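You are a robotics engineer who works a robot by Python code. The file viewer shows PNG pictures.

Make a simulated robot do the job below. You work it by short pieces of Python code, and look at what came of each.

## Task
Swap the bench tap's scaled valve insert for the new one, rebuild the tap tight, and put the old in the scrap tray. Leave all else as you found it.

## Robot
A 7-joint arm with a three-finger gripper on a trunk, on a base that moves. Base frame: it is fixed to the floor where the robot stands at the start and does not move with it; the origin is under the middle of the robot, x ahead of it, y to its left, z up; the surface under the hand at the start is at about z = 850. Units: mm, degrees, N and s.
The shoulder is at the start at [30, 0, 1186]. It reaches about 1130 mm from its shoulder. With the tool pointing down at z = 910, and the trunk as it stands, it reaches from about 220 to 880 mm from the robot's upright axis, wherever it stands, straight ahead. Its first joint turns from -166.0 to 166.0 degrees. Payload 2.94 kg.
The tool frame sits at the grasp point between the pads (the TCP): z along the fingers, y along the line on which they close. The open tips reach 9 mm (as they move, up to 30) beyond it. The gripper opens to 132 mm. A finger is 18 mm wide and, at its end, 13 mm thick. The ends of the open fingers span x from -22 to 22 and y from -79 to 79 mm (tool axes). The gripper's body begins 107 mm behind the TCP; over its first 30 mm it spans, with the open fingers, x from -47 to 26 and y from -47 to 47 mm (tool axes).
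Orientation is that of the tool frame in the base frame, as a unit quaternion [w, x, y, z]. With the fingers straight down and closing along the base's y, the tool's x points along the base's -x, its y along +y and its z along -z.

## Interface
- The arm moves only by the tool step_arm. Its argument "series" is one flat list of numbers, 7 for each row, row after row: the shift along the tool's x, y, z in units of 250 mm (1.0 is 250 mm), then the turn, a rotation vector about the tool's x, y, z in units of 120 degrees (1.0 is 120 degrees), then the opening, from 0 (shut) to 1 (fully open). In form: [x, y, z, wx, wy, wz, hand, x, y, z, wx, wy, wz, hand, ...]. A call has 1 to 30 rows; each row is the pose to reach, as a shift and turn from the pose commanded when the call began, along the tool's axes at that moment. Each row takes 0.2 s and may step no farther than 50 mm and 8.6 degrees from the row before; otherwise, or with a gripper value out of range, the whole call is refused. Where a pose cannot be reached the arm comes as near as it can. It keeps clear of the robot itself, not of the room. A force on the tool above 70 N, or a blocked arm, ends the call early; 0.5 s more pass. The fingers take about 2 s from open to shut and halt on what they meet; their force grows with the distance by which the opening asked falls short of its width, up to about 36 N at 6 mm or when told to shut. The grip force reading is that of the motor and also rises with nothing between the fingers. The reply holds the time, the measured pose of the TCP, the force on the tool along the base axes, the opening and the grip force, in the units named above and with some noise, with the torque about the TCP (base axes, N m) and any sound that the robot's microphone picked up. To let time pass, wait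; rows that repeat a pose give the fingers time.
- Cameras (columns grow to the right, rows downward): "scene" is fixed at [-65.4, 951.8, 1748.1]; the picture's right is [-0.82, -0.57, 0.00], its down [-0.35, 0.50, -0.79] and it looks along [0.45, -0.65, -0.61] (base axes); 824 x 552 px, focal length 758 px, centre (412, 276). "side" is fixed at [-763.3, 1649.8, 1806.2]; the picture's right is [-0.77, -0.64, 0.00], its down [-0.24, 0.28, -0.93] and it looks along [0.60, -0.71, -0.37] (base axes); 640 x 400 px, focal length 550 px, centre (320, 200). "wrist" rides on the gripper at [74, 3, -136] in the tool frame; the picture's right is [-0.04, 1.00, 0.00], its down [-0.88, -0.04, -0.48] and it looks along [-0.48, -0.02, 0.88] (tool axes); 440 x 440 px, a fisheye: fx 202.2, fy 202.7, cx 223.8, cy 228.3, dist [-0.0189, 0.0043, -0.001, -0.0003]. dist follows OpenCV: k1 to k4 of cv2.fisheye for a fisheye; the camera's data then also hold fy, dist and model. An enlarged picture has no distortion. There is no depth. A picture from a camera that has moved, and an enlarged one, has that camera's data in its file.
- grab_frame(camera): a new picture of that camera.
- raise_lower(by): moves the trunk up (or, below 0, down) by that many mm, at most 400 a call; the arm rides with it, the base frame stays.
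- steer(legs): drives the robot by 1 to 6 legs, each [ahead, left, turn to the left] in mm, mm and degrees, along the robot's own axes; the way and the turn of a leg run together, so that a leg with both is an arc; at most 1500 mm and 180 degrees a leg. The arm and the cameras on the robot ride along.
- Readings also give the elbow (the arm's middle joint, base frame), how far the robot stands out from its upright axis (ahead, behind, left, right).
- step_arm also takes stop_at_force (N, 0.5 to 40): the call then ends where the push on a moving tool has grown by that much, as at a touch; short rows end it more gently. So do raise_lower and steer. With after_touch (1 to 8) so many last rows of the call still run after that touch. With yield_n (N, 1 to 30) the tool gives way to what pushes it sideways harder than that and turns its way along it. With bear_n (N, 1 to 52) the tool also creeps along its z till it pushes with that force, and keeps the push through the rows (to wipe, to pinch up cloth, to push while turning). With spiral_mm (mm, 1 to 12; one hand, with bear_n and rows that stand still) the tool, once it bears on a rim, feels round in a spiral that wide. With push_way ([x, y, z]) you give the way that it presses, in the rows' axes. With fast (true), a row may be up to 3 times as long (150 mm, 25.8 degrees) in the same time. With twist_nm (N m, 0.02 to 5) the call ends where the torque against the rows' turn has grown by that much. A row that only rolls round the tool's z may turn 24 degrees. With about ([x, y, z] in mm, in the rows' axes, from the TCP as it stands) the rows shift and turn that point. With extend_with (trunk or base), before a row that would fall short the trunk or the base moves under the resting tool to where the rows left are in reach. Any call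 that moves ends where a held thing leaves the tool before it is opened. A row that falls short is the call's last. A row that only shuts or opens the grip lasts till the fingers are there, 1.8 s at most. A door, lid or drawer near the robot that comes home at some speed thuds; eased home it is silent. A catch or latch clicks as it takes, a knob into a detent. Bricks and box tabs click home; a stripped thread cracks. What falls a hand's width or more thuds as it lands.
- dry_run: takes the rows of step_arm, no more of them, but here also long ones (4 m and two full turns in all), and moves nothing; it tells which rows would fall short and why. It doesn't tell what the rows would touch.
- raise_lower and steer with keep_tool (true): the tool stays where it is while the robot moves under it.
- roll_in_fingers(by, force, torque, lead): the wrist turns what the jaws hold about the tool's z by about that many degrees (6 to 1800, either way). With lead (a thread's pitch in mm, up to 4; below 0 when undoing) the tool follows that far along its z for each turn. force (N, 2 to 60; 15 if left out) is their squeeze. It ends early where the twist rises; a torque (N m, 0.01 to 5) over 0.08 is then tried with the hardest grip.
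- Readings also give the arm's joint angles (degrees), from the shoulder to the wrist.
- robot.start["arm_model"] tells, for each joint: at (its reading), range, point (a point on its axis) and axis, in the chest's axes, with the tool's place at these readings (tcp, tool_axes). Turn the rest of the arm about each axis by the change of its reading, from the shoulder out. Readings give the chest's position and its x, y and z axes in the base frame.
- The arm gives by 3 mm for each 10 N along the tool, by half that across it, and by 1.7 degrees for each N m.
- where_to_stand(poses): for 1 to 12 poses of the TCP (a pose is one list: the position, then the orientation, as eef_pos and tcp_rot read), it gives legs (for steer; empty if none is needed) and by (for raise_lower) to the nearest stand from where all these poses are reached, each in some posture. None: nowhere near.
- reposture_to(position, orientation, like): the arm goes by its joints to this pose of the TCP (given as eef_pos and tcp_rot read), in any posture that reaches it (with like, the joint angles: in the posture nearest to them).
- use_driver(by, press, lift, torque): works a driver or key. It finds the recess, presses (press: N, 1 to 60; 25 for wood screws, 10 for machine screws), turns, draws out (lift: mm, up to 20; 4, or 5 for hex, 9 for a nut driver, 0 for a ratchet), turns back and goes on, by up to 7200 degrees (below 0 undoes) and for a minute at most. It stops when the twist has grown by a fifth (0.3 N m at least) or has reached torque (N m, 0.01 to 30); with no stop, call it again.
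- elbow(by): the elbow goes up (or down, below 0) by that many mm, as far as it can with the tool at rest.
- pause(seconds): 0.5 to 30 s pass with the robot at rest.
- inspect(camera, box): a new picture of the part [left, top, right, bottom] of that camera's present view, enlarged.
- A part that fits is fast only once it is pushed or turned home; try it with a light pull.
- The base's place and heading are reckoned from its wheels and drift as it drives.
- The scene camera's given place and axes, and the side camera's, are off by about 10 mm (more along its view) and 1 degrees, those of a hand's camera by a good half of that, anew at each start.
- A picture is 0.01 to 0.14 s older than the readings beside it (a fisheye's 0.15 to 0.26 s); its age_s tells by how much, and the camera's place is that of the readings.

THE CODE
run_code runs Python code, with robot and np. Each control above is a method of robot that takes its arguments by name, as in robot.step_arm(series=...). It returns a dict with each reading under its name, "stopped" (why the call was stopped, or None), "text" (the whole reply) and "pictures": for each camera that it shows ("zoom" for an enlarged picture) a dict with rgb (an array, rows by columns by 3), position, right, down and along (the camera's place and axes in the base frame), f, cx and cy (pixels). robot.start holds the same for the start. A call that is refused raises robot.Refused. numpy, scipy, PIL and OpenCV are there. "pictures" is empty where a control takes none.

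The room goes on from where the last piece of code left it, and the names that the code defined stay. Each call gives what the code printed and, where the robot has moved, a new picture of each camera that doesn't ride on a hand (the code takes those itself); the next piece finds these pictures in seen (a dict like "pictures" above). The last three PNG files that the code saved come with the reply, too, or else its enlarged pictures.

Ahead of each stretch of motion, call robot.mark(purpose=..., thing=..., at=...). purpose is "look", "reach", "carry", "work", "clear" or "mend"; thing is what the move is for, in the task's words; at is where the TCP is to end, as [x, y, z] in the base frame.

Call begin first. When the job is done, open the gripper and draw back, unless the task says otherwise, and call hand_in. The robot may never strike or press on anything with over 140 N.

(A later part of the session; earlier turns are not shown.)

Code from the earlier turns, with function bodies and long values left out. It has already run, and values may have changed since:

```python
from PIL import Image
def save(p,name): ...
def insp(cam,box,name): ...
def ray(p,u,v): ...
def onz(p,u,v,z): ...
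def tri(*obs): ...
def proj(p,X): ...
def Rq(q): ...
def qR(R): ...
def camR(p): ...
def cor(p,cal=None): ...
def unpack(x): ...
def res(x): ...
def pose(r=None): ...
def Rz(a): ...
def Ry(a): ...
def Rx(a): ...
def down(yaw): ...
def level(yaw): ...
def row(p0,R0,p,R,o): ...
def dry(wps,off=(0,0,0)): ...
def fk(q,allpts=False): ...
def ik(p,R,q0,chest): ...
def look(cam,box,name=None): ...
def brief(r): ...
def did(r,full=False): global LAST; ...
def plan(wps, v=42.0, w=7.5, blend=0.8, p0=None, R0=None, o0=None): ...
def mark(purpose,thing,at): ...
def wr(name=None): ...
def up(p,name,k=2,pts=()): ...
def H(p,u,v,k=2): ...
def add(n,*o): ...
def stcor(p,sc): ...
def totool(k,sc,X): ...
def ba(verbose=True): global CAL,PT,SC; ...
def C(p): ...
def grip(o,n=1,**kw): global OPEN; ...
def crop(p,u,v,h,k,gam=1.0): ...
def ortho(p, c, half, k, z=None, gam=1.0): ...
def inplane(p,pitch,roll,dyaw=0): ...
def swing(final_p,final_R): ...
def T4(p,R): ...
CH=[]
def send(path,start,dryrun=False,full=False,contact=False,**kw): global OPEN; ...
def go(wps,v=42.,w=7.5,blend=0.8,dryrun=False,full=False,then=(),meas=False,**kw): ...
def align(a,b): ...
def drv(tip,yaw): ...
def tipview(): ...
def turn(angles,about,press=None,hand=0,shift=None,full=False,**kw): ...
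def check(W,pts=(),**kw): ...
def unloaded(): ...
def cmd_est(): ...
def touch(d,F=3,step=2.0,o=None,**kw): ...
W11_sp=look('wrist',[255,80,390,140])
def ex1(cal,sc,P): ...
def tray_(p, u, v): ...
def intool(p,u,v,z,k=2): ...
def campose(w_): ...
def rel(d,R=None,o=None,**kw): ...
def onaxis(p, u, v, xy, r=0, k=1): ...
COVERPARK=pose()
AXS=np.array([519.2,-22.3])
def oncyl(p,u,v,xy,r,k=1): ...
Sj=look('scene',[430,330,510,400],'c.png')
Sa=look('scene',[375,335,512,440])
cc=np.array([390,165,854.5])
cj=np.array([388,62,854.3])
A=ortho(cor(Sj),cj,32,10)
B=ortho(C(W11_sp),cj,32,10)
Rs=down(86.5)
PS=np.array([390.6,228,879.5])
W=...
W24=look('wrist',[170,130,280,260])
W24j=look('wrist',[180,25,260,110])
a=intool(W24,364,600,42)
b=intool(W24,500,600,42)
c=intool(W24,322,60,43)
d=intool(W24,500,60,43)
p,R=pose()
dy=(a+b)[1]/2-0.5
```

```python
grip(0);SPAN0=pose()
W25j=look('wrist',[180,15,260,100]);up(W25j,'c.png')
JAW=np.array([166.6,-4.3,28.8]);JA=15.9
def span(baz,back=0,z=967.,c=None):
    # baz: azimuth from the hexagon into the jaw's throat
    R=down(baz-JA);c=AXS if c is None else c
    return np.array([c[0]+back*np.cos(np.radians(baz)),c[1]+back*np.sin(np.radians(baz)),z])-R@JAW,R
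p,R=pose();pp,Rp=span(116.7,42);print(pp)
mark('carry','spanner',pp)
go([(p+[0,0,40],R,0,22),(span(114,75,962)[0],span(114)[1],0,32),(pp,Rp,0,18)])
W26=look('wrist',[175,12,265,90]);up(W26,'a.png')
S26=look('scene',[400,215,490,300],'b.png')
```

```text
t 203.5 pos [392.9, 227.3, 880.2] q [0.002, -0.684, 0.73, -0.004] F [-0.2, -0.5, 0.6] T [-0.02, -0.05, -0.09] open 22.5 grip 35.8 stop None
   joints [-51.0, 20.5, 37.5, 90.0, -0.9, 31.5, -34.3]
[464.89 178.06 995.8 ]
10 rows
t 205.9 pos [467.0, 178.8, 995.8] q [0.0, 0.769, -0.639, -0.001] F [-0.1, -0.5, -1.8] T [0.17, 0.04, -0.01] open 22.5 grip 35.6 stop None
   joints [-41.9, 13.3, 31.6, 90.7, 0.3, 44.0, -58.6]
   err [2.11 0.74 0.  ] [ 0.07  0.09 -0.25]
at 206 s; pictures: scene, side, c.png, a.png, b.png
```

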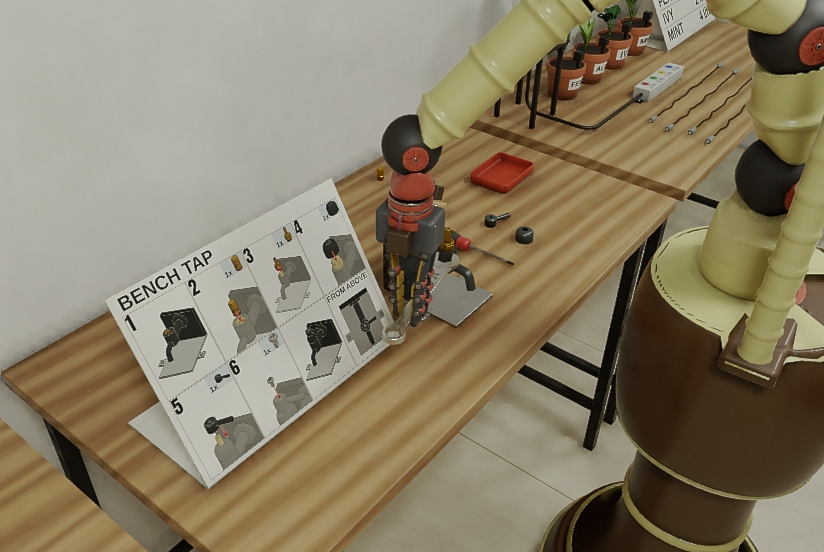

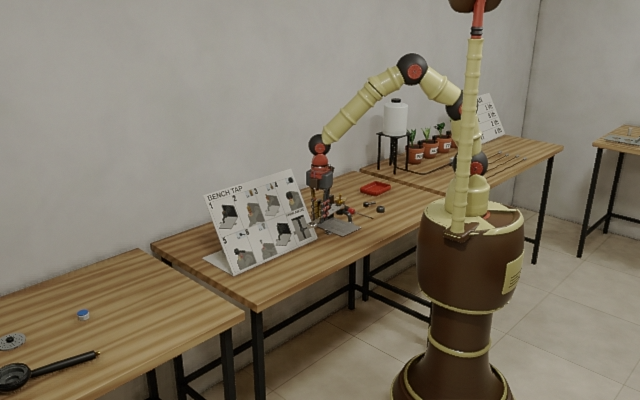

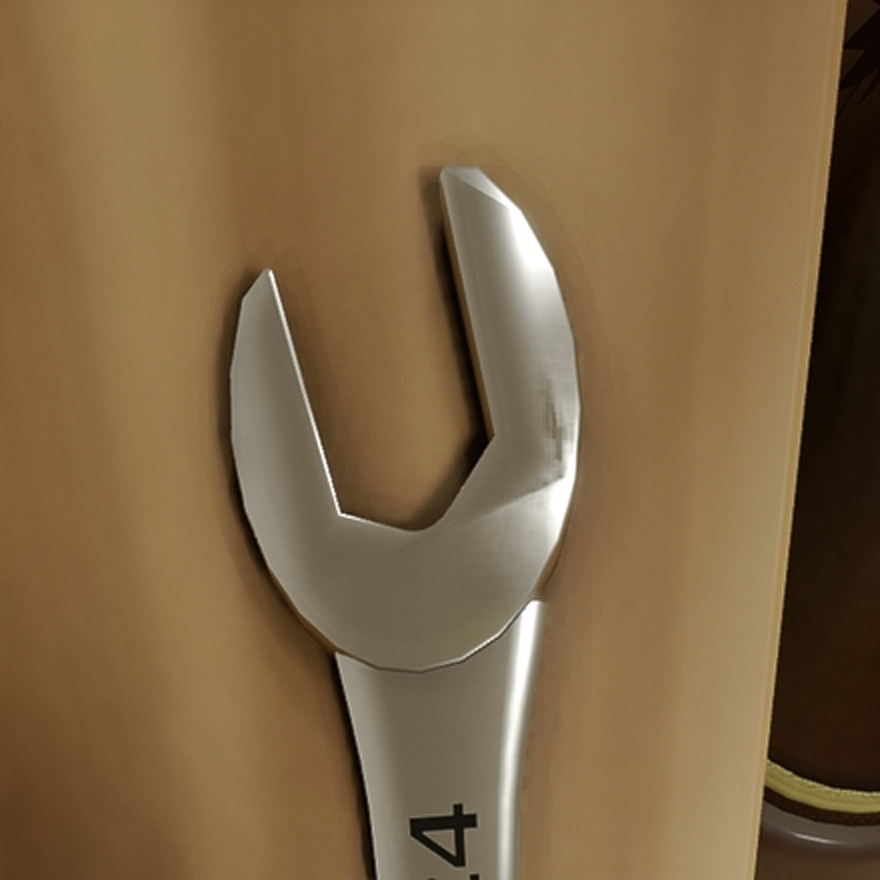

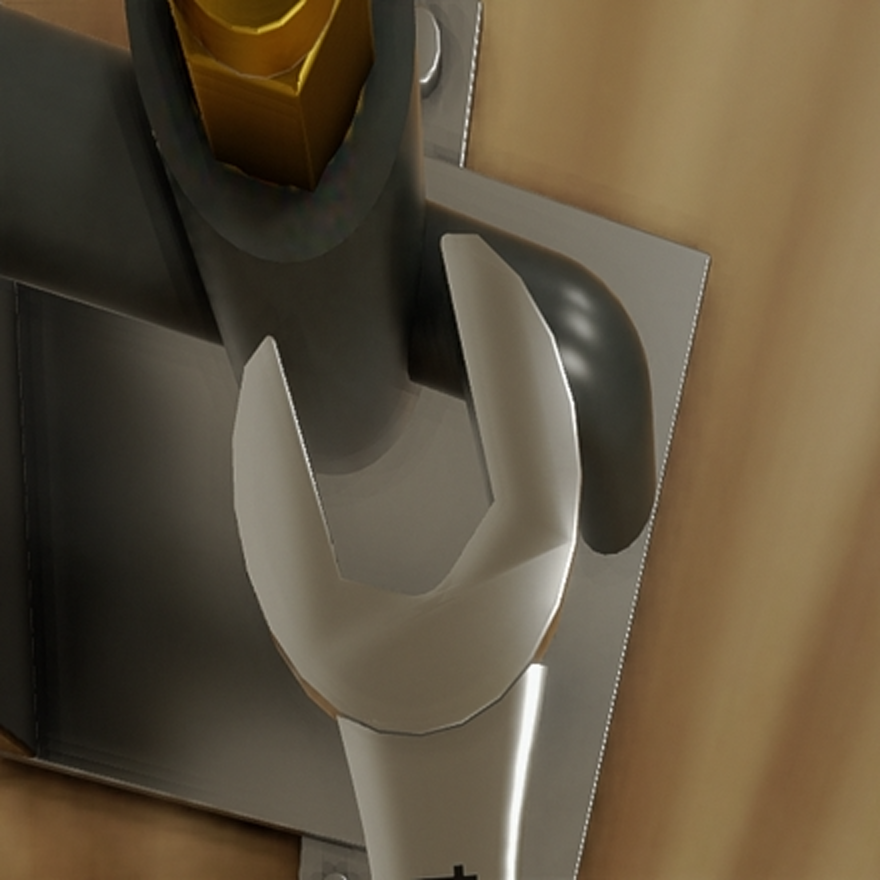

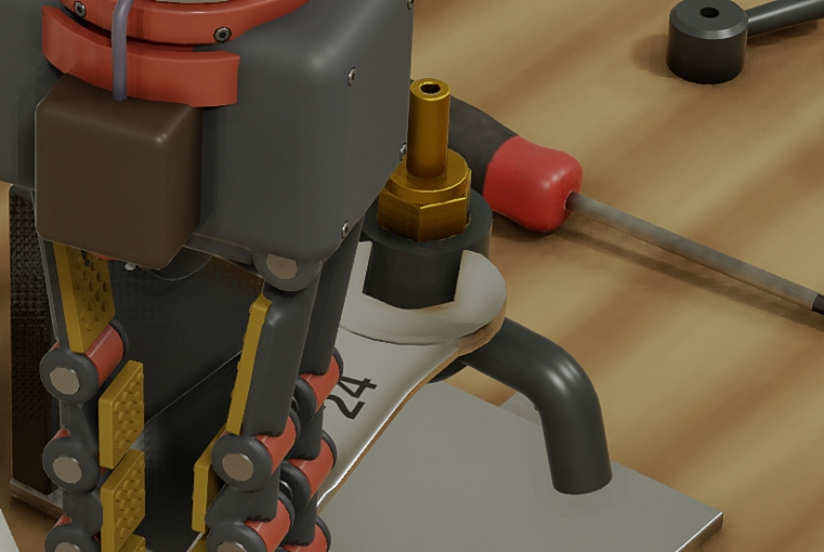

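```python
def t2(w,a,s,b): return tri((cor(w),a[0]/2,a[1]/2),(cor(s),*b))
J=[t2(W26,a,S26,b) for a,b in [((341,578),(363,293)),((494,500),(454,302)),((271,338),(372,241)),((443,238),(462,251))]]
Hx=[t2(W26,a,S26,b) for a,b in [((299,96),(421,207)),((313,190),(419,241))]]
p,R=campose(W26)
for x,e in J+Hx: print(x,e,R.T@(x-p))
A,B,Ta,Tb=[x for x,e in J];dirj=((Ta-A)+(Tb-B));dirj/=np.linalg.norm(dirj);cj=(A+B)/2+8.2*dirj
print('jaw centre',cj,'azimuth',np.degrees(np.arctan2(-dirj[1],-dirj[0])),dirj)
hc=(Hx[0][0]+Hx[1][0])/2;axc=hc[:2]-13.8*np.array([np.cos(np.radians(116.7)),np.sin(np.radians(116.7))]);print(axc,hc[2])
d=axc-cj[:2];print('along',d@dirj[:2],'side',np.cross(np.r_[dirj[:2],0],np.r_[d,0])[2])
print([intool(W25j,*uv,26) for uv in [(341,514),(494,437)]],[intool(W26,*uv,26) for uv in [(341,578),(494,500)]])
```

```text
[506.84  27.17 967.68] [0.4, 0.4] [155.45 -14.63  26.82]
[484.45  16.16 968.06] [0.8, 0.8] [162.12   9.42  26.37]
[518.46   4.87 967.4 ] [0.4, 0.4] [179.52 -21.92  27.02]
[495.56  -6.24 967.72] [1.2, 1.2] [186.19   2.64  26.64]
[514.69 -13.86 969.9 ] [0.4, 0.4] [197.22 -14.75  24.44]
[515.01 -14.07 958.21] [0.2, 0.2] [197.52 -15.    36.13]
jaw centre [499.36  14.36 967.77] azimuth 116.96200383947729 [ 0.45 -0.89 -0.01]
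[521.05 -26.29] 964.057446556248
along 46.06316046196692 side 0.9031164528514068
[array([155.06, -14.07,  26.  ]), array([162.03,   9.84,  26.  ])] [array([155.15, -14.45,  26.  ]), array([162.29,   9.71,  26.  ])]
at 206 s; pictures: none, as the robot has not moved
```

```python
p,R=pose();u=np.array([np.cos(np.radians(-63.3)),np.sin(np.radians(-63.3)),0]);n=np.array([-u[1],u[0],0])
mark('work','headgear',p+44*u)
go([(p+14*u+0.7*n,R,0),(p+49*u+0.7*n,R,0)],v=4,blend=0.3,meas=True,stop_at_force=7)
print('travel',(pose()[0]-p)@u)
W27=look('wrist',[175,12,265,90]);up(W27,'a.png')
S27=look('scene',[410,215,490,290],'b.png')
```

```text
13 rows
time_s: 209.1
eef_pos: [485.9, 140.0, 995.6]
tcp_rot: [-0.001, 0.768, -0.64, -0.001]
force: [-1.4, 3.4, -1.9]
torque: [0.17, 0.03, -0.1]
opening: 22.5
finger_force: 35.7
joint angles: [-37.3, 12.1, 32.0, 92.1, 0.4, 43.4, -63.0]
elbow: [232.4, -60.4, 1536.5]
joints allow a turn about the tool's z of: [230.0, -110.0]
trunk travel left (down, up): [-251.0, 289.0]
robot x, y, heading: [17.8, -200.2, 0.4]
stands out: [537.0, 277.0, 402.0, 270.0]
chest position: [22.5, -197.6, 1184.5]
chest axes: [[1.0, 0.0048, -0.0038], [-0.0048, 1.0, -0.0041], [0.0038, 0.0041, 1.0]]
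stopped in row 13: the force on the tool changed by as much as was asked; the commanded pose now lies on the row's line, as far along as the tool got
travel 43.15493894096054
at 209 s; pictures: scene, side, a.png, b.png
```

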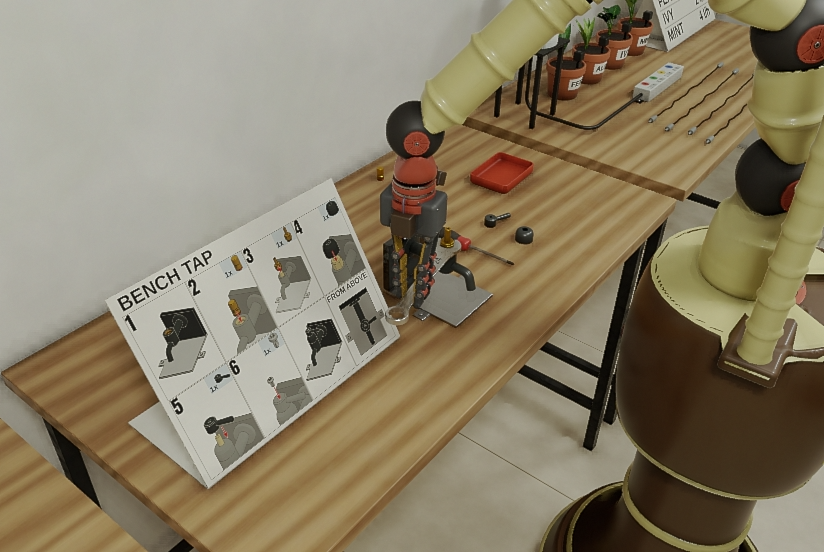

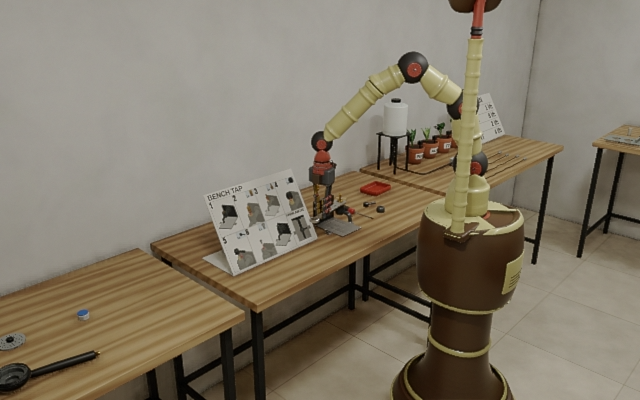

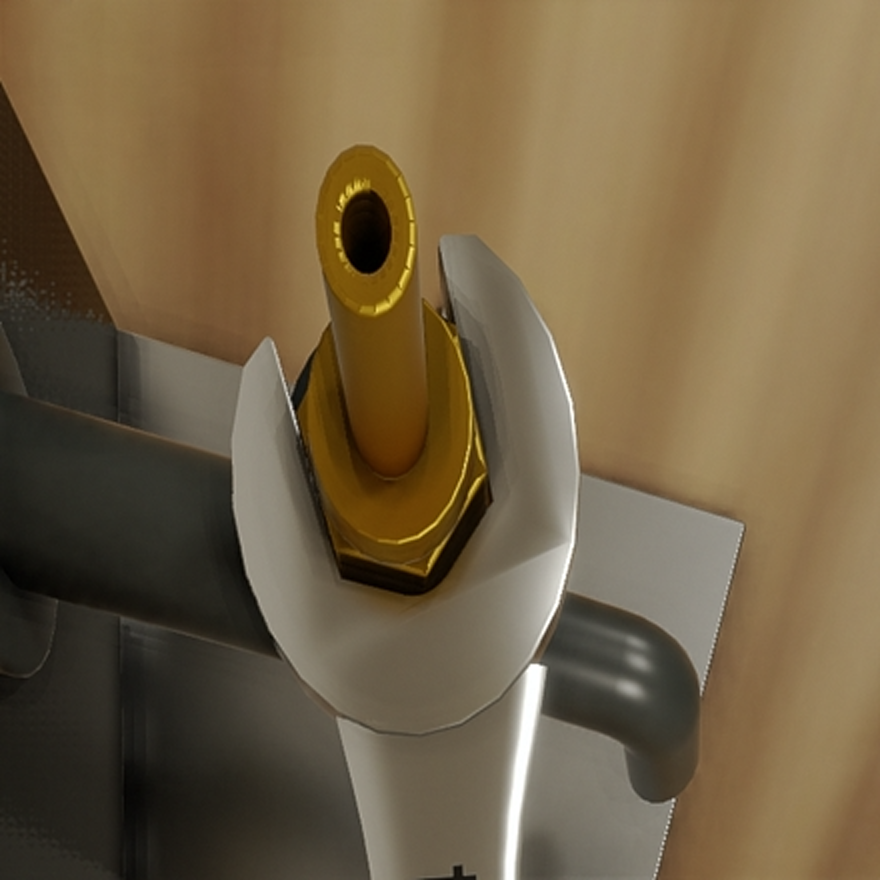

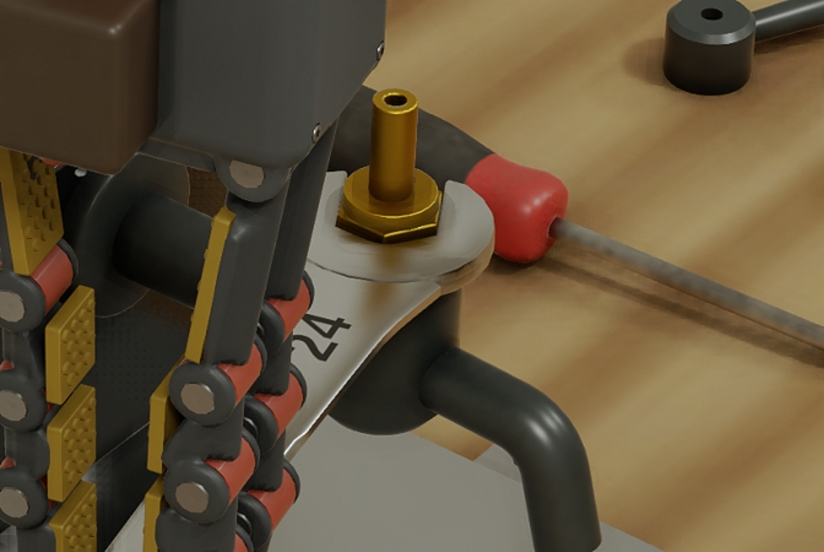

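```python
JAW=np.array([166.2,-4.5,28.8]);SPANON=pose()
p,R=pose();print(p+R@JAW)
mark('work','headgear',(Rz(35)@(p-np.r_[AXS,0]))+np.r_[AXS,0])
r=turn([1,2,3],JAW)
r=turn([1,2,3],JAW)
W28=look('wrist',[175,12,265,90]);up(W28,'a.png')
```

```text
[520.29 -22.58 966.33]
t 210.0 pos [477.7, 136.9, 995.2] q [-0.004, 0.785, -0.619, -0.001] F [-0.6, 4.3, -3.5] T [0.36, 0.0, -0.01] open 22.5 grip 35.9 stop None
   joints [-37.6, 10.9, 32.4, 93.4, 0.4, 42.6, -65.9]
   point [520.93 -23.45 965.34] torque about it [-0.33 -0.17 -0.1 ] yaw z/x 65.8 -76.5
t 211.1 pos [470.6, 134.1, 995.0] q [-0.001, 0.802, -0.597, 0.0] F [-1.6, 3.9, -3.0] T [0.31, 0.0, 0.01] open 22.5 grip 35.9 stop None
   joints [-38.1, 10.1, 32.7, 94.5, 0.2, 42.3, -68.4]
   point [522.63 -23.78 966.01] torque about it [-0.28 -0.2   0.06] yaw z/x 53.3 -73.3
at 211 s; pictures: scene, side, a.png
```

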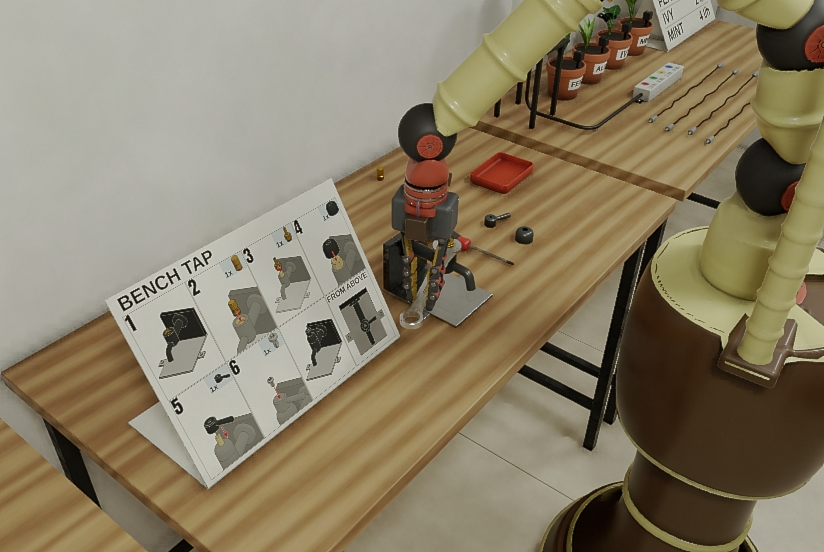

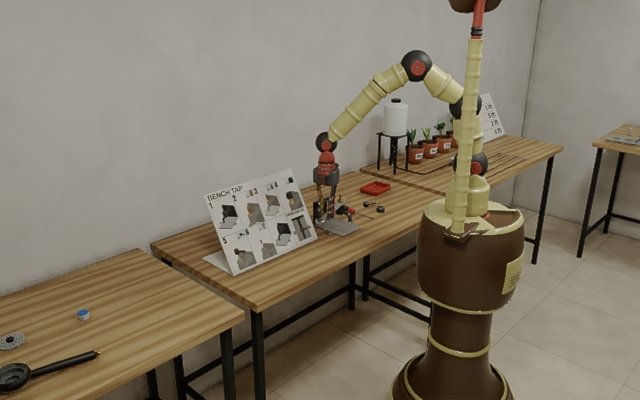

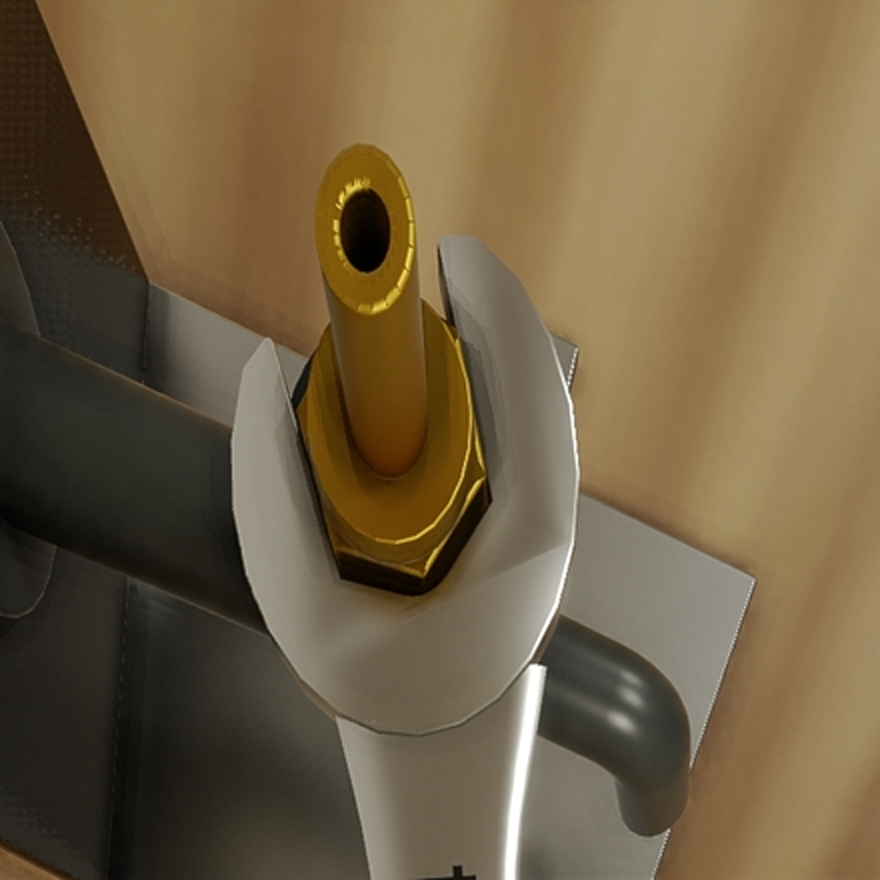

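```python
r=turn([1,2,3],JAW)
r=turn([1,2,3],JAW)
W28=look('wrist',[175,12,265,90]);up(W28,'a.png')
```

```text
t 212.1 pos [461.9, 130.7, 995.9] q [-0.001, 0.817, -0.577, -0.002] F [-0.1, 2.6, -2.4] T [0.34, -0.01, 0.02] open 22.5 grip 36.1 stop None
   joints [-38.4, 9.2, 33.1, 95.6, 0.2, 41.8, -70.9]
   point [521.66 -24.31 966.36] torque about it [-0.11 -0.16 -0.12] yaw z/x 118.2 -70.5
t 213.2 pos [453.4, 127.2, 996.3] q [-0.001, 0.831, -0.556, -0.001] F [-0.2, 2.1, -1.4] T [0.22, 0.03, 0.02] open 22.5 grip 35.9 stop None
   joints [-38.6, 8.2, 33.4, 96.8, 0.3, 41.5, -73.8]
   point [520.96 -24.63 967.04] torque about it [-0.05 -0.07 -0.09] yaw z/x 101.2 -67.6
at 213 s; pictures: scene, side, a.png
```

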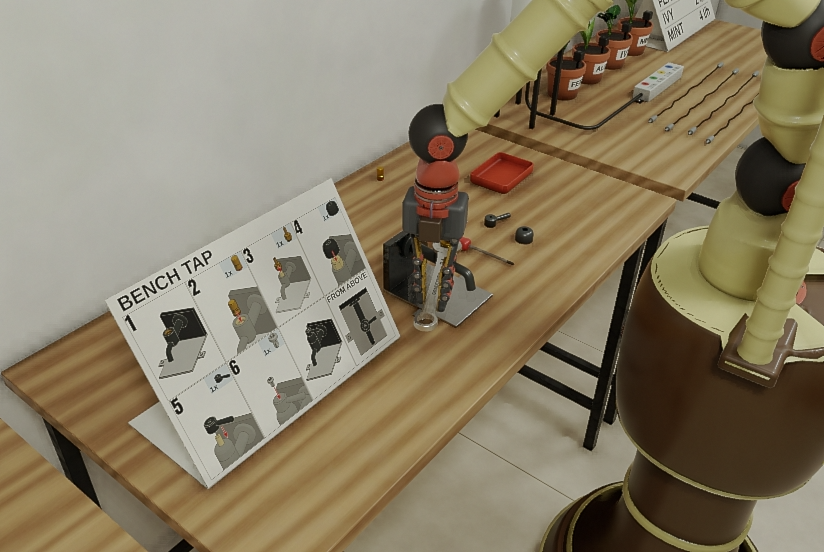

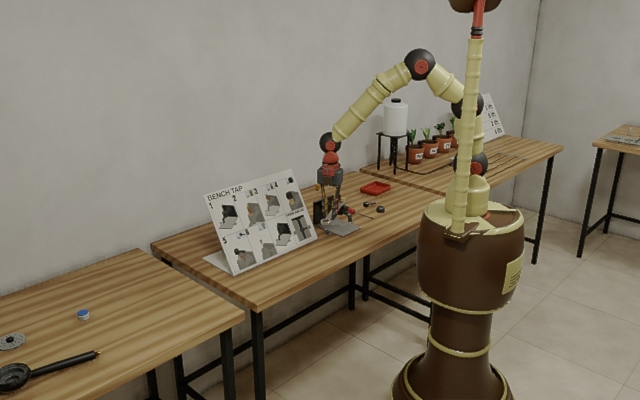

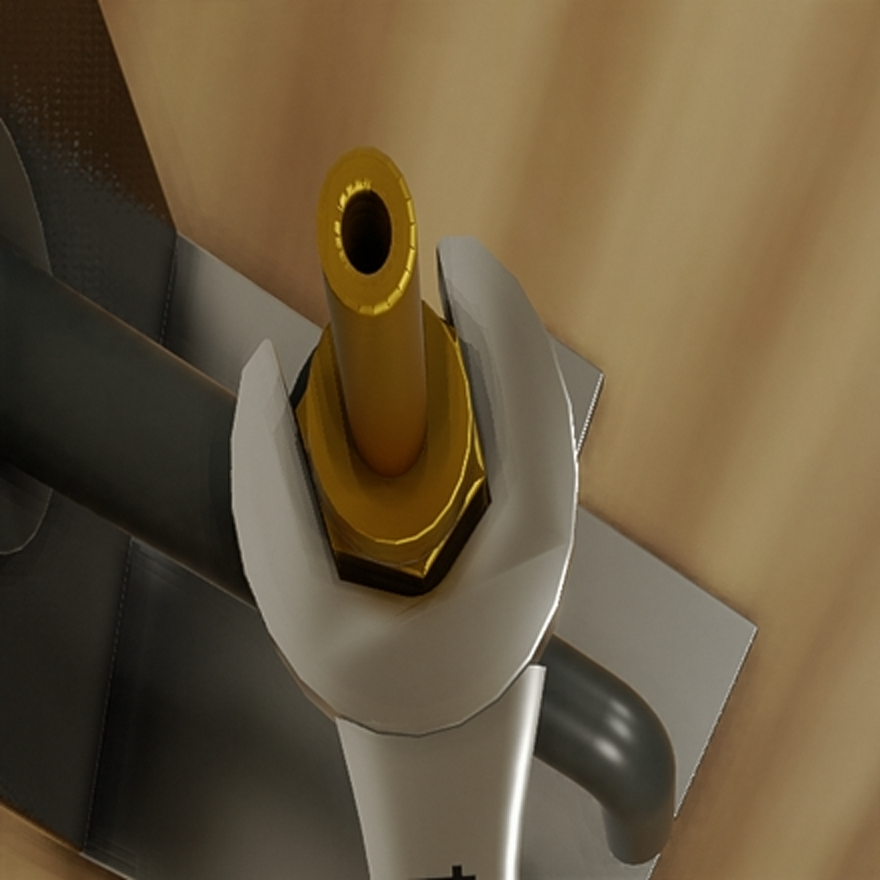

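```python
p,R=pose();baz=np.degrees(np.arctan2(R[1,0],R[0,0]))+180+JA;print(baz)
u=np.array([np.cos(np.radians(baz)),np.sin(np.radians(baz)),0])
mark('carry','spanner',SPAN0[0])
P_,R_=SPAN0
go([(p+34*u,R,0,14),(p+60*u+[-5,0,-3],down(106),0,25),(P_+[0,0,45],R_,0,32),(P_+[0,0,9],R_,0,20)])
r=touch([0,0,-14],4,2,o=0)
```

```text
128.32918781743456
11 rows
t 215.8 pos [391.4, 227.4, 889.4] q [0.003, -0.686, 0.728, -0.001] F [0.1, -0.1, -2.9] T [0.21, -0.02, 0.02] open 22.5 grip 36.1 stop None
   joints [-51.2, 19.5, 37.3, 90.5, -0.2, 32.2, -34.9]
   err [-1.5  0.1  0.2] [0.33 0.15 0.32]
time_s: 217.6
eef_pos: [391.2, 229.4, 880.1]
tcp_rot: [0.0, -0.685, 0.729, -0.003]
force: [1.0, 0.1, -1.9]
torque: [0.25, -0.06, -0.04]
opening: 22.5
finger_force: 35.7
joint angles: [-51.2, 20.5, 37.5, 89.8, -0.6, 31.8, -34.4]
elbow: [229.9, 22.5, 1481.1]
joints allow a turn about the tool's z of: [200.0, -130.0]
trunk travel left (down, up): [-251.0, 289.0]
robot x, y, heading: [17.8, -200.2, 0.4]
stands out: [440.0, 277.0, 496.0, 270.0]
chest position: [22.7, -196.1, 1185.1]
chest axes: [[1.0, 0.005, -0.0034], [-0.005, 1.0, -0.0045], [0.0034, 0.0045, 1.0]]
stopped in row 7: the force on the tool changed by as much as was asked; the commanded pose now lies on the row's line, as far along as the tool got
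at 218 s; pictures: scene, side
```

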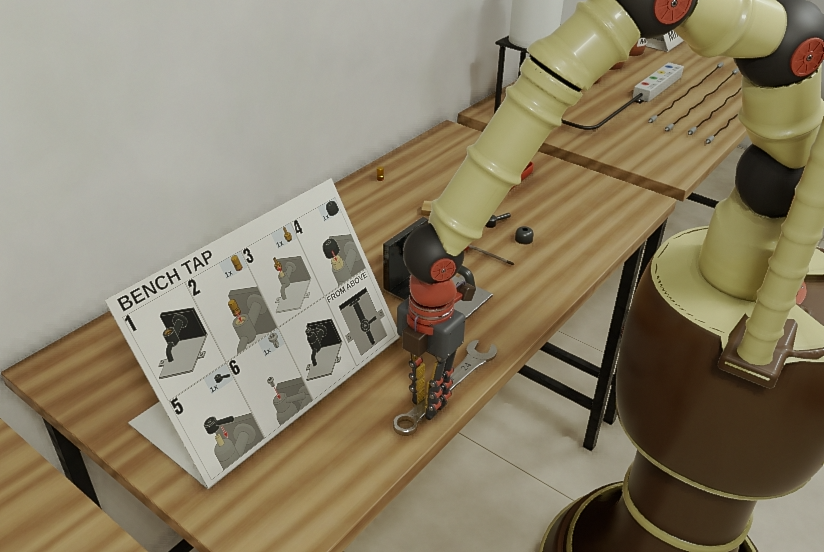

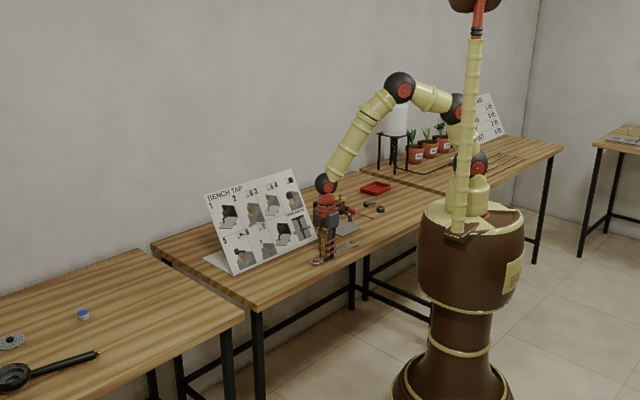

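```python
SPANPARK=pose()
mark('clear','spanner',SPANPARK[0]+[0,0,50])
grip(34)
p,R=pose();Rh_=down(6);AXIS=np.array([520.0,-22.3])
mark('reach','headgear',[*AXIS,993])
go([(p+[0,0,55],R,34),((440,130,1025),down(55),36),((505,5,1068),down(12),36),((*AXIS,1058),Rh_,36),((*AXIS,1018),Rh_,36,25)])
W29=look('wrist',[180,165,270,255]);up(W29,'a.png')
S29=look('scene',[375,335,512,440],'b.png')
```

```text
t 218.3 pos [390.7, 229.7, 880.0] q [0.002, -0.685, 0.729, -0.002] F [0.0, 1.3, 0.9] T [0.02, -0.01, 0.0] open 33.5 grip 0.1 stop None
   joints [-51.3, 20.4, 37.6, 89.9, -0.5, 31.6, -34.6]
17 rows
t 221.9 pos [521.1, -24.1, 1018.0] q [-0.002, -0.055, 0.998, 0.001] F [0.2, 0.3, 0.3] T [0.01, -0.02, 0.02] open 35.1 grip 0.1 stop None
   joints [-20.1, 4.7, 32.9, 99.3, 0.3, 43.0, 13.8]
   err [ 1.1 -1.8  0. ] [0.1  0.23 0.31]
at 222 s; pictures: scene, side, a.png, b.png
```

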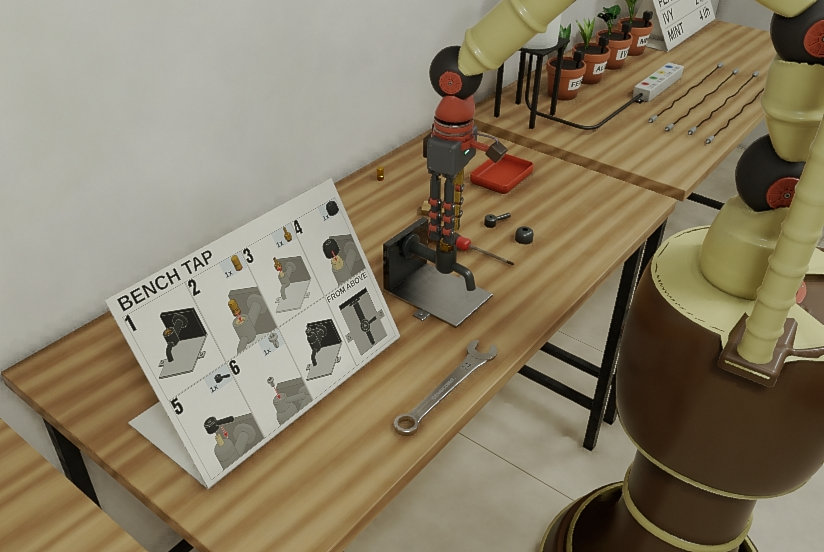

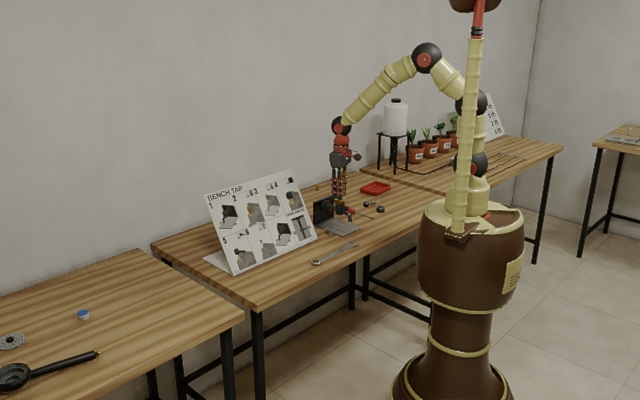

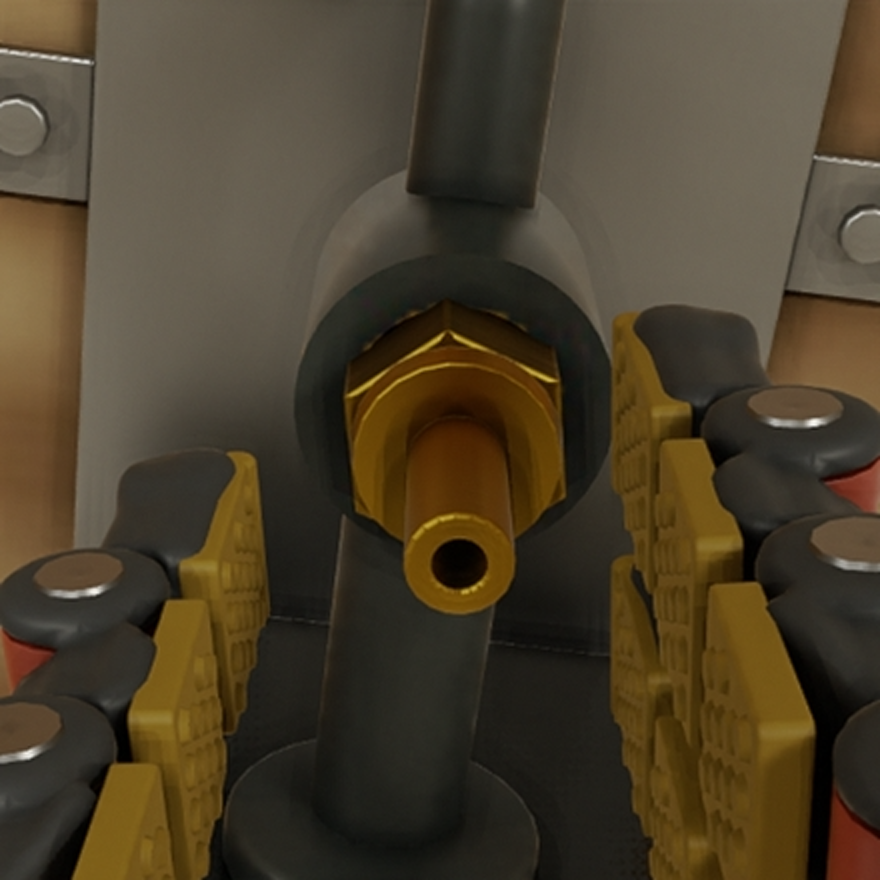

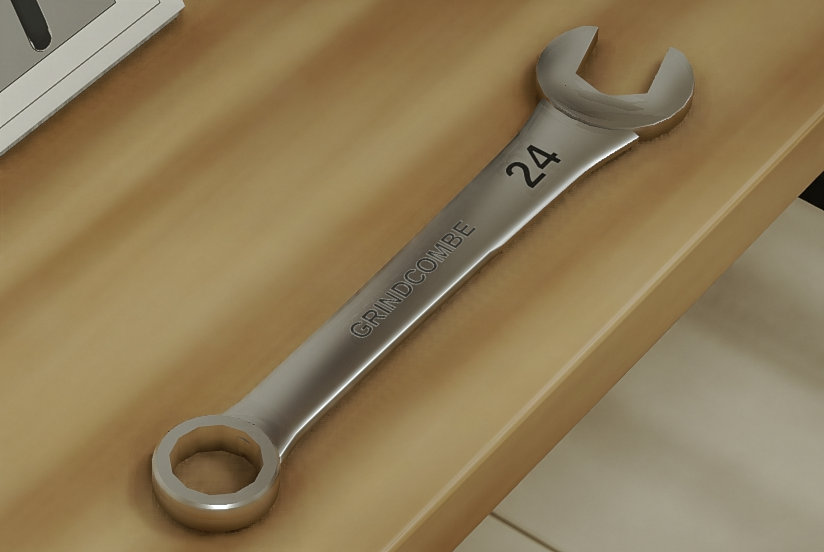

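```python
h=intool(W29,460,563,15.3);b=intool(W29,453,408,57);print(h,b)
p,R=pose();m=(h+b)/2;d=R@[m[0],m[1]-0.4,0];tg=np.array([p[0]+d[0],p[1]+d[1],993.0])
go([(tg,R,32)],v=14,blend=0.5,meas=True)
HEAD0=pose()
W30=look('wrist',[180,165,270,255]);up(W30,'c.png')
mark('work','headgear',tg+[0,0,8])
r=did(robot.roll_in_fingers(by=-1800,force=25,lead=-1.5),True);CH.clear()
W31=look('wrist',[180,165,270,255]);up(W31,'a.png')
S31=look('scene',[410,205,490,280],'b.png')
```

```text
[ 3.32  2.89 15.3 ] [ 2.78  2.41 57.  ]
4 rows
t 222.9 pos [518.4, -21.5, 992.1] q [-0.003, -0.055, 0.998, 0.0] F [-0.2, 0.1, -0.6] T [-0.01, 0.0, -0.01] open 32.3 grip 0.0 stop None
   joints [-20.5, 6.1, 34.4, 99.3, 0.2, 40.1, 14.3]
   err [ 0.58  0.7  -0.9 ] [-0.12  0.11  0.  ]
time_s: 292.5
eef_pos: [521.4, -23.4, 996.9]
tcp_rot: [0.007, 0.994, -0.105, -0.003]
force: [0.1, -0.6, -0.4]
mean force: [-0.07, 0.58, -0.6]
torque: [0.01, -0.04, 0.0]
opening: 37.0
finger_force: 0.1
joint angles: [-20.6, 6.5, 34.2, 98.3, -0.8, 41.5, -146.4]
elbow: [237.8, -130.5, 1553.0]
trunk travel left (down, up): [-251.0, 289.0]
robot x, y, heading: [17.8, -200.2, 0.4]
stands out: [601.0, 277.0, 272.0, 270.0]
chest position: [22.8, -200.2, 1186.7]
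chest axes: [[1.0, 0.005, -0.0039], [-0.005, 1.0, -0.0022], [0.0039, 0.0022, 1.0]]
fingers rolled: -881.0
strokes: 7
at 293 s; pictures: scene, side, c.png, a.png, b.png
```

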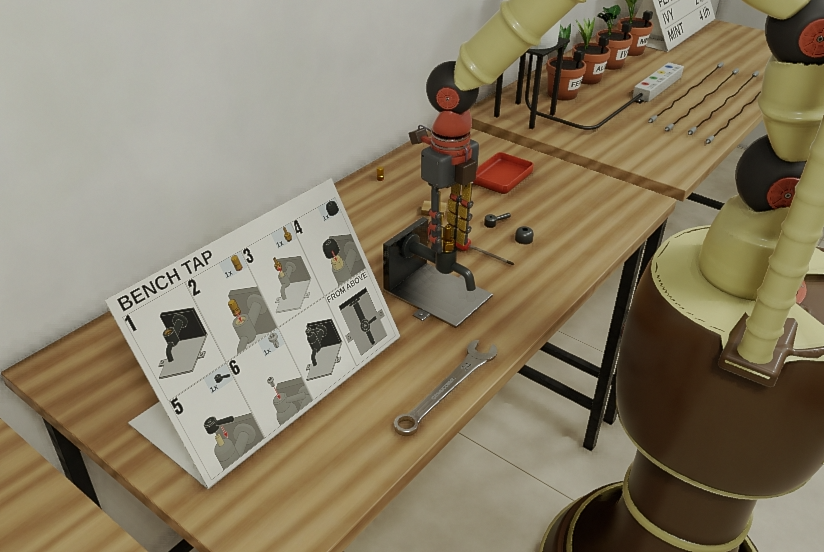

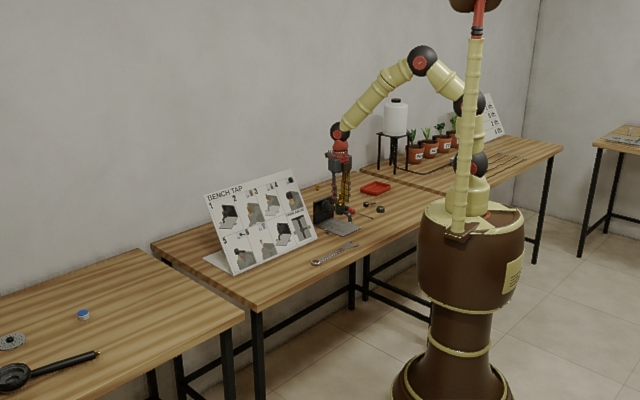

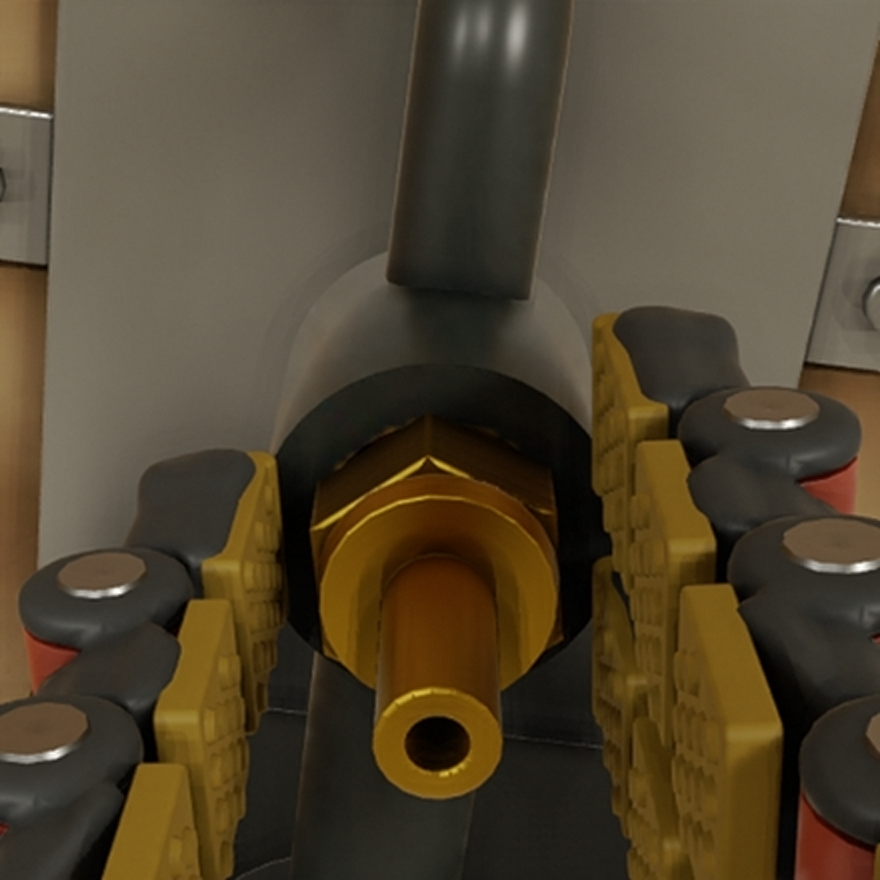

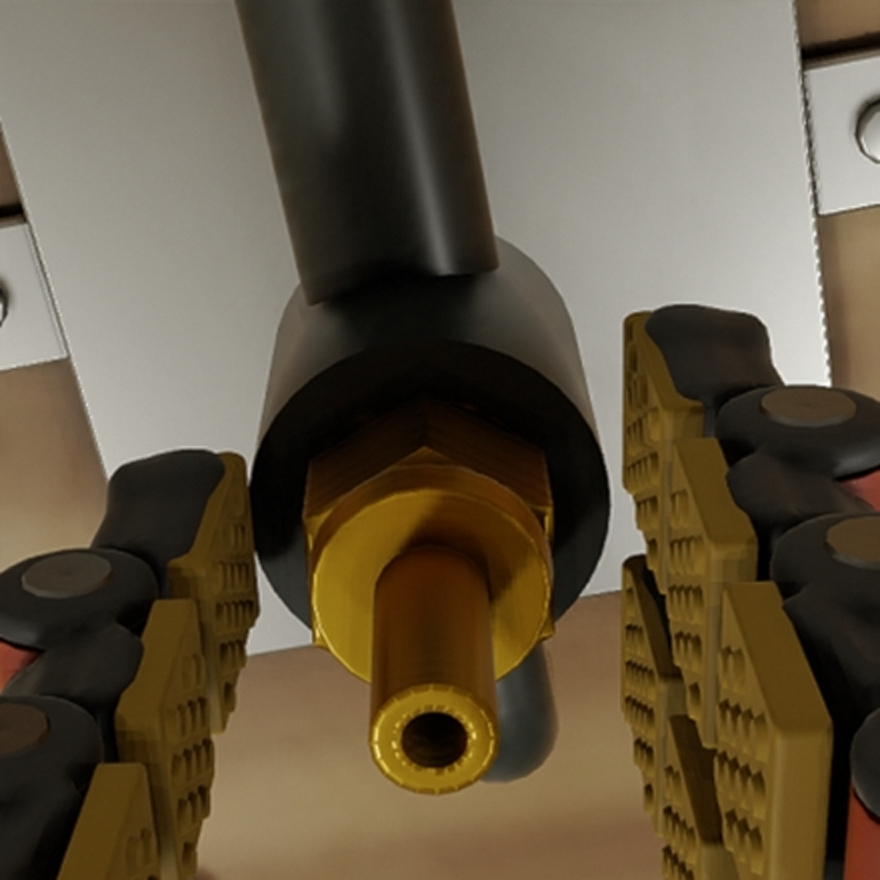

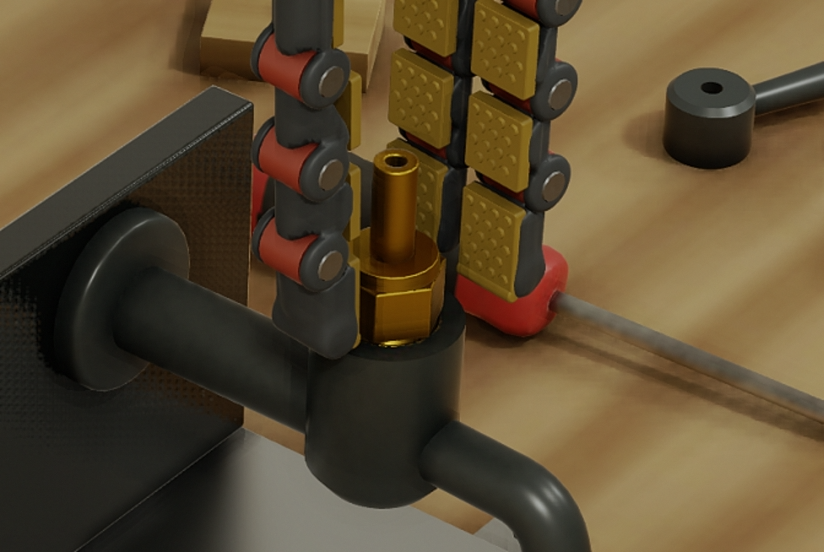

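```python
print('spindle top',onaxis(S31,396,161,AXS))
r=did(robot.roll_in_fingers(by=-1800,force=25,lead=-1.5),True);CH.clear()
W32=look('wrist',[180,165,270,255]);up(W32,'a.png')
S32=look('scene',[410,205,490,280],'b.png')
```

```text
spindle top (array([ 519.46,  -22.15, 1006.13]), 0.3020052334019204)
time_s: 347.4
eef_pos: [521.1, -22.7, 1004.6]
tcp_rot: [0.007, 0.995, -0.101, 0.002]
force: [0.1, -0.9, -0.8]
torque: [-0.03, 0.0, -0.02]
opening: 23.6
finger_force: 35.9
joint angles: [-20.8, 5.8, 33.4, 99.1, -1.2, 41.7, -146.4]
elbow: [229.6, -130.8, 1558.3]
trunk travel left (down, up): [-251.0, 289.0]
robot x, y, heading: [17.8, -200.2, 0.4]
stands out: [599.0, 277.0, 272.0, 270.0]
chest position: [22.9, -200.2, 1186.7]
chest axes: [[1.0, 0.005, -0.004], [-0.005, 1.0, -0.0022], [0.004, 0.0022, 1.0]]
fingers rolled: -720.0
strokes: 5
stopped: it has come off its thread and is still held
at 347 s; pictures: scene, side, a.png, b.png
```

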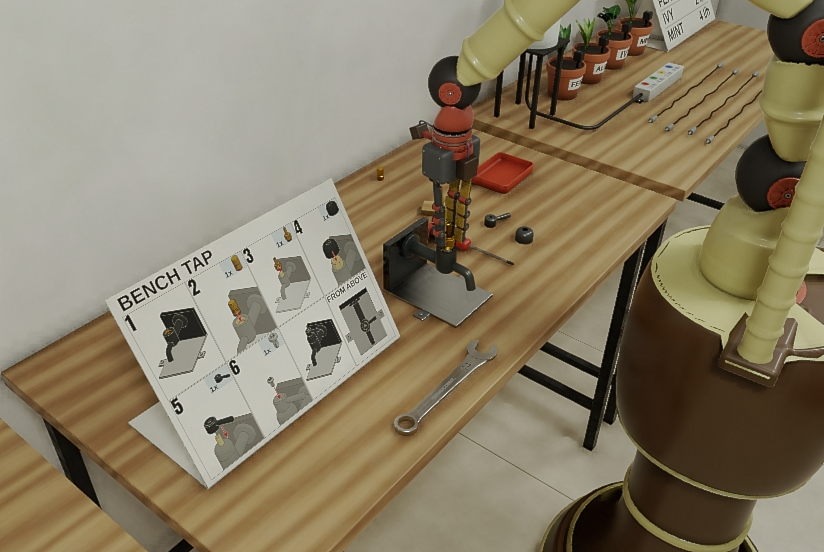

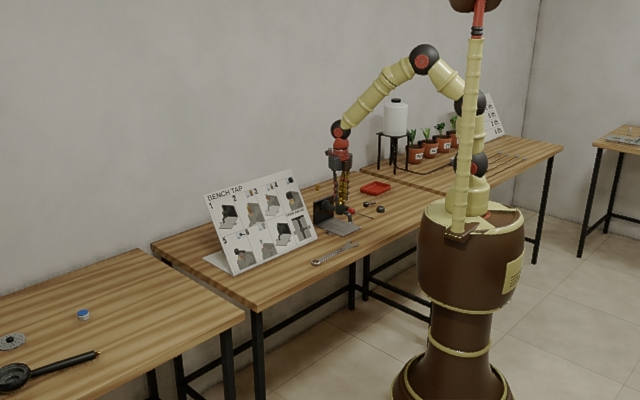

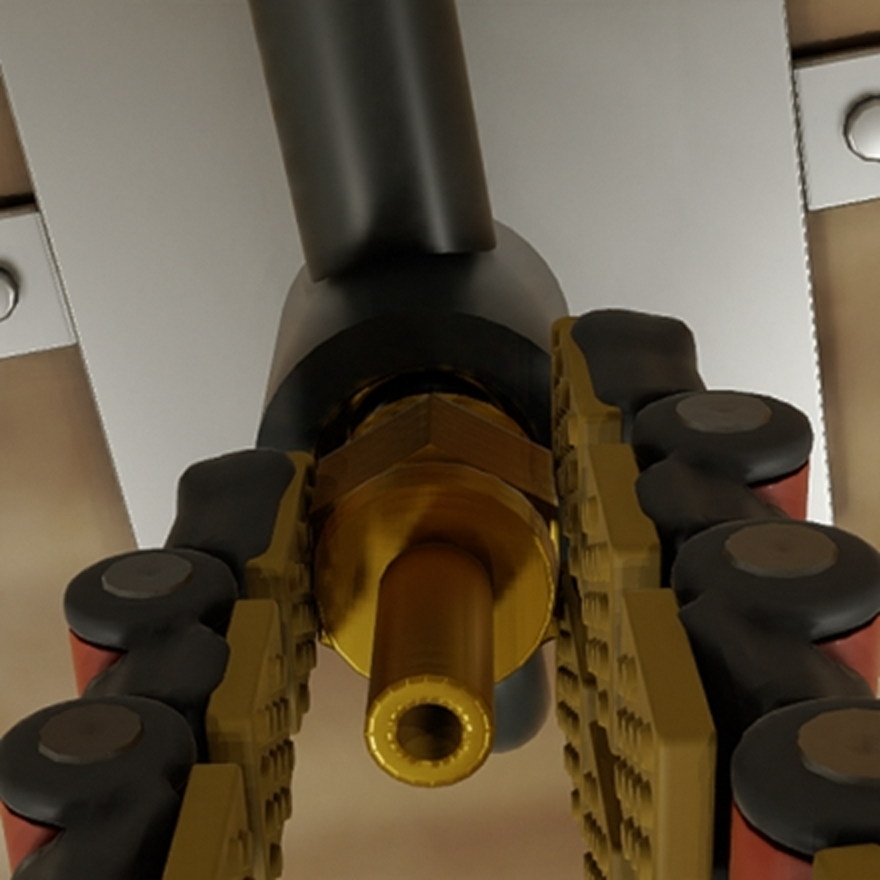

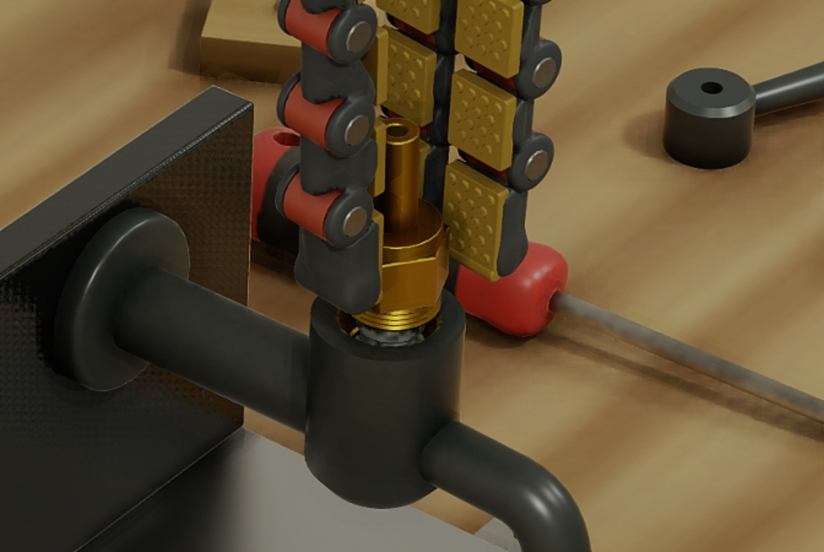

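```python
OPEN=0;HEADOFF=pose()
p,R=pose();PH=np.array([415,-270,888.]);Rhp=down(110)
mark('carry','headgear',PH)
go([(p+[0,0,36],R,0,14),((480,-110,1045),down(148),0),((420,-255,970),down(116),0),(PH+[0,0,42],Rhp,0),(PH+[0,0,10],Rhp,0,20)])
S33=look('scene',[410,215,490,290],'a.png')
W33=look('wrist',[180,165,270,255]);up(W33,'b.png')
```

```text
15 rows
t 351.3 pos [416.6, -269.1, 896.3] q [0.0, 0.82, -0.573, 0.001] F [-0.1, -0.5, -0.4] T [0.0, -0.01, -0.01] open 23.6 grip 35.5 stop None
   joints [10.7, -0.4, 45.6, 114.0, 0.3, 20.5, -120.8]
   err [ 1.6  0.9 -1.7] [-0.07 -0.09  0.11]
at 351 s; pictures: scene, side, a.png, b.png
```

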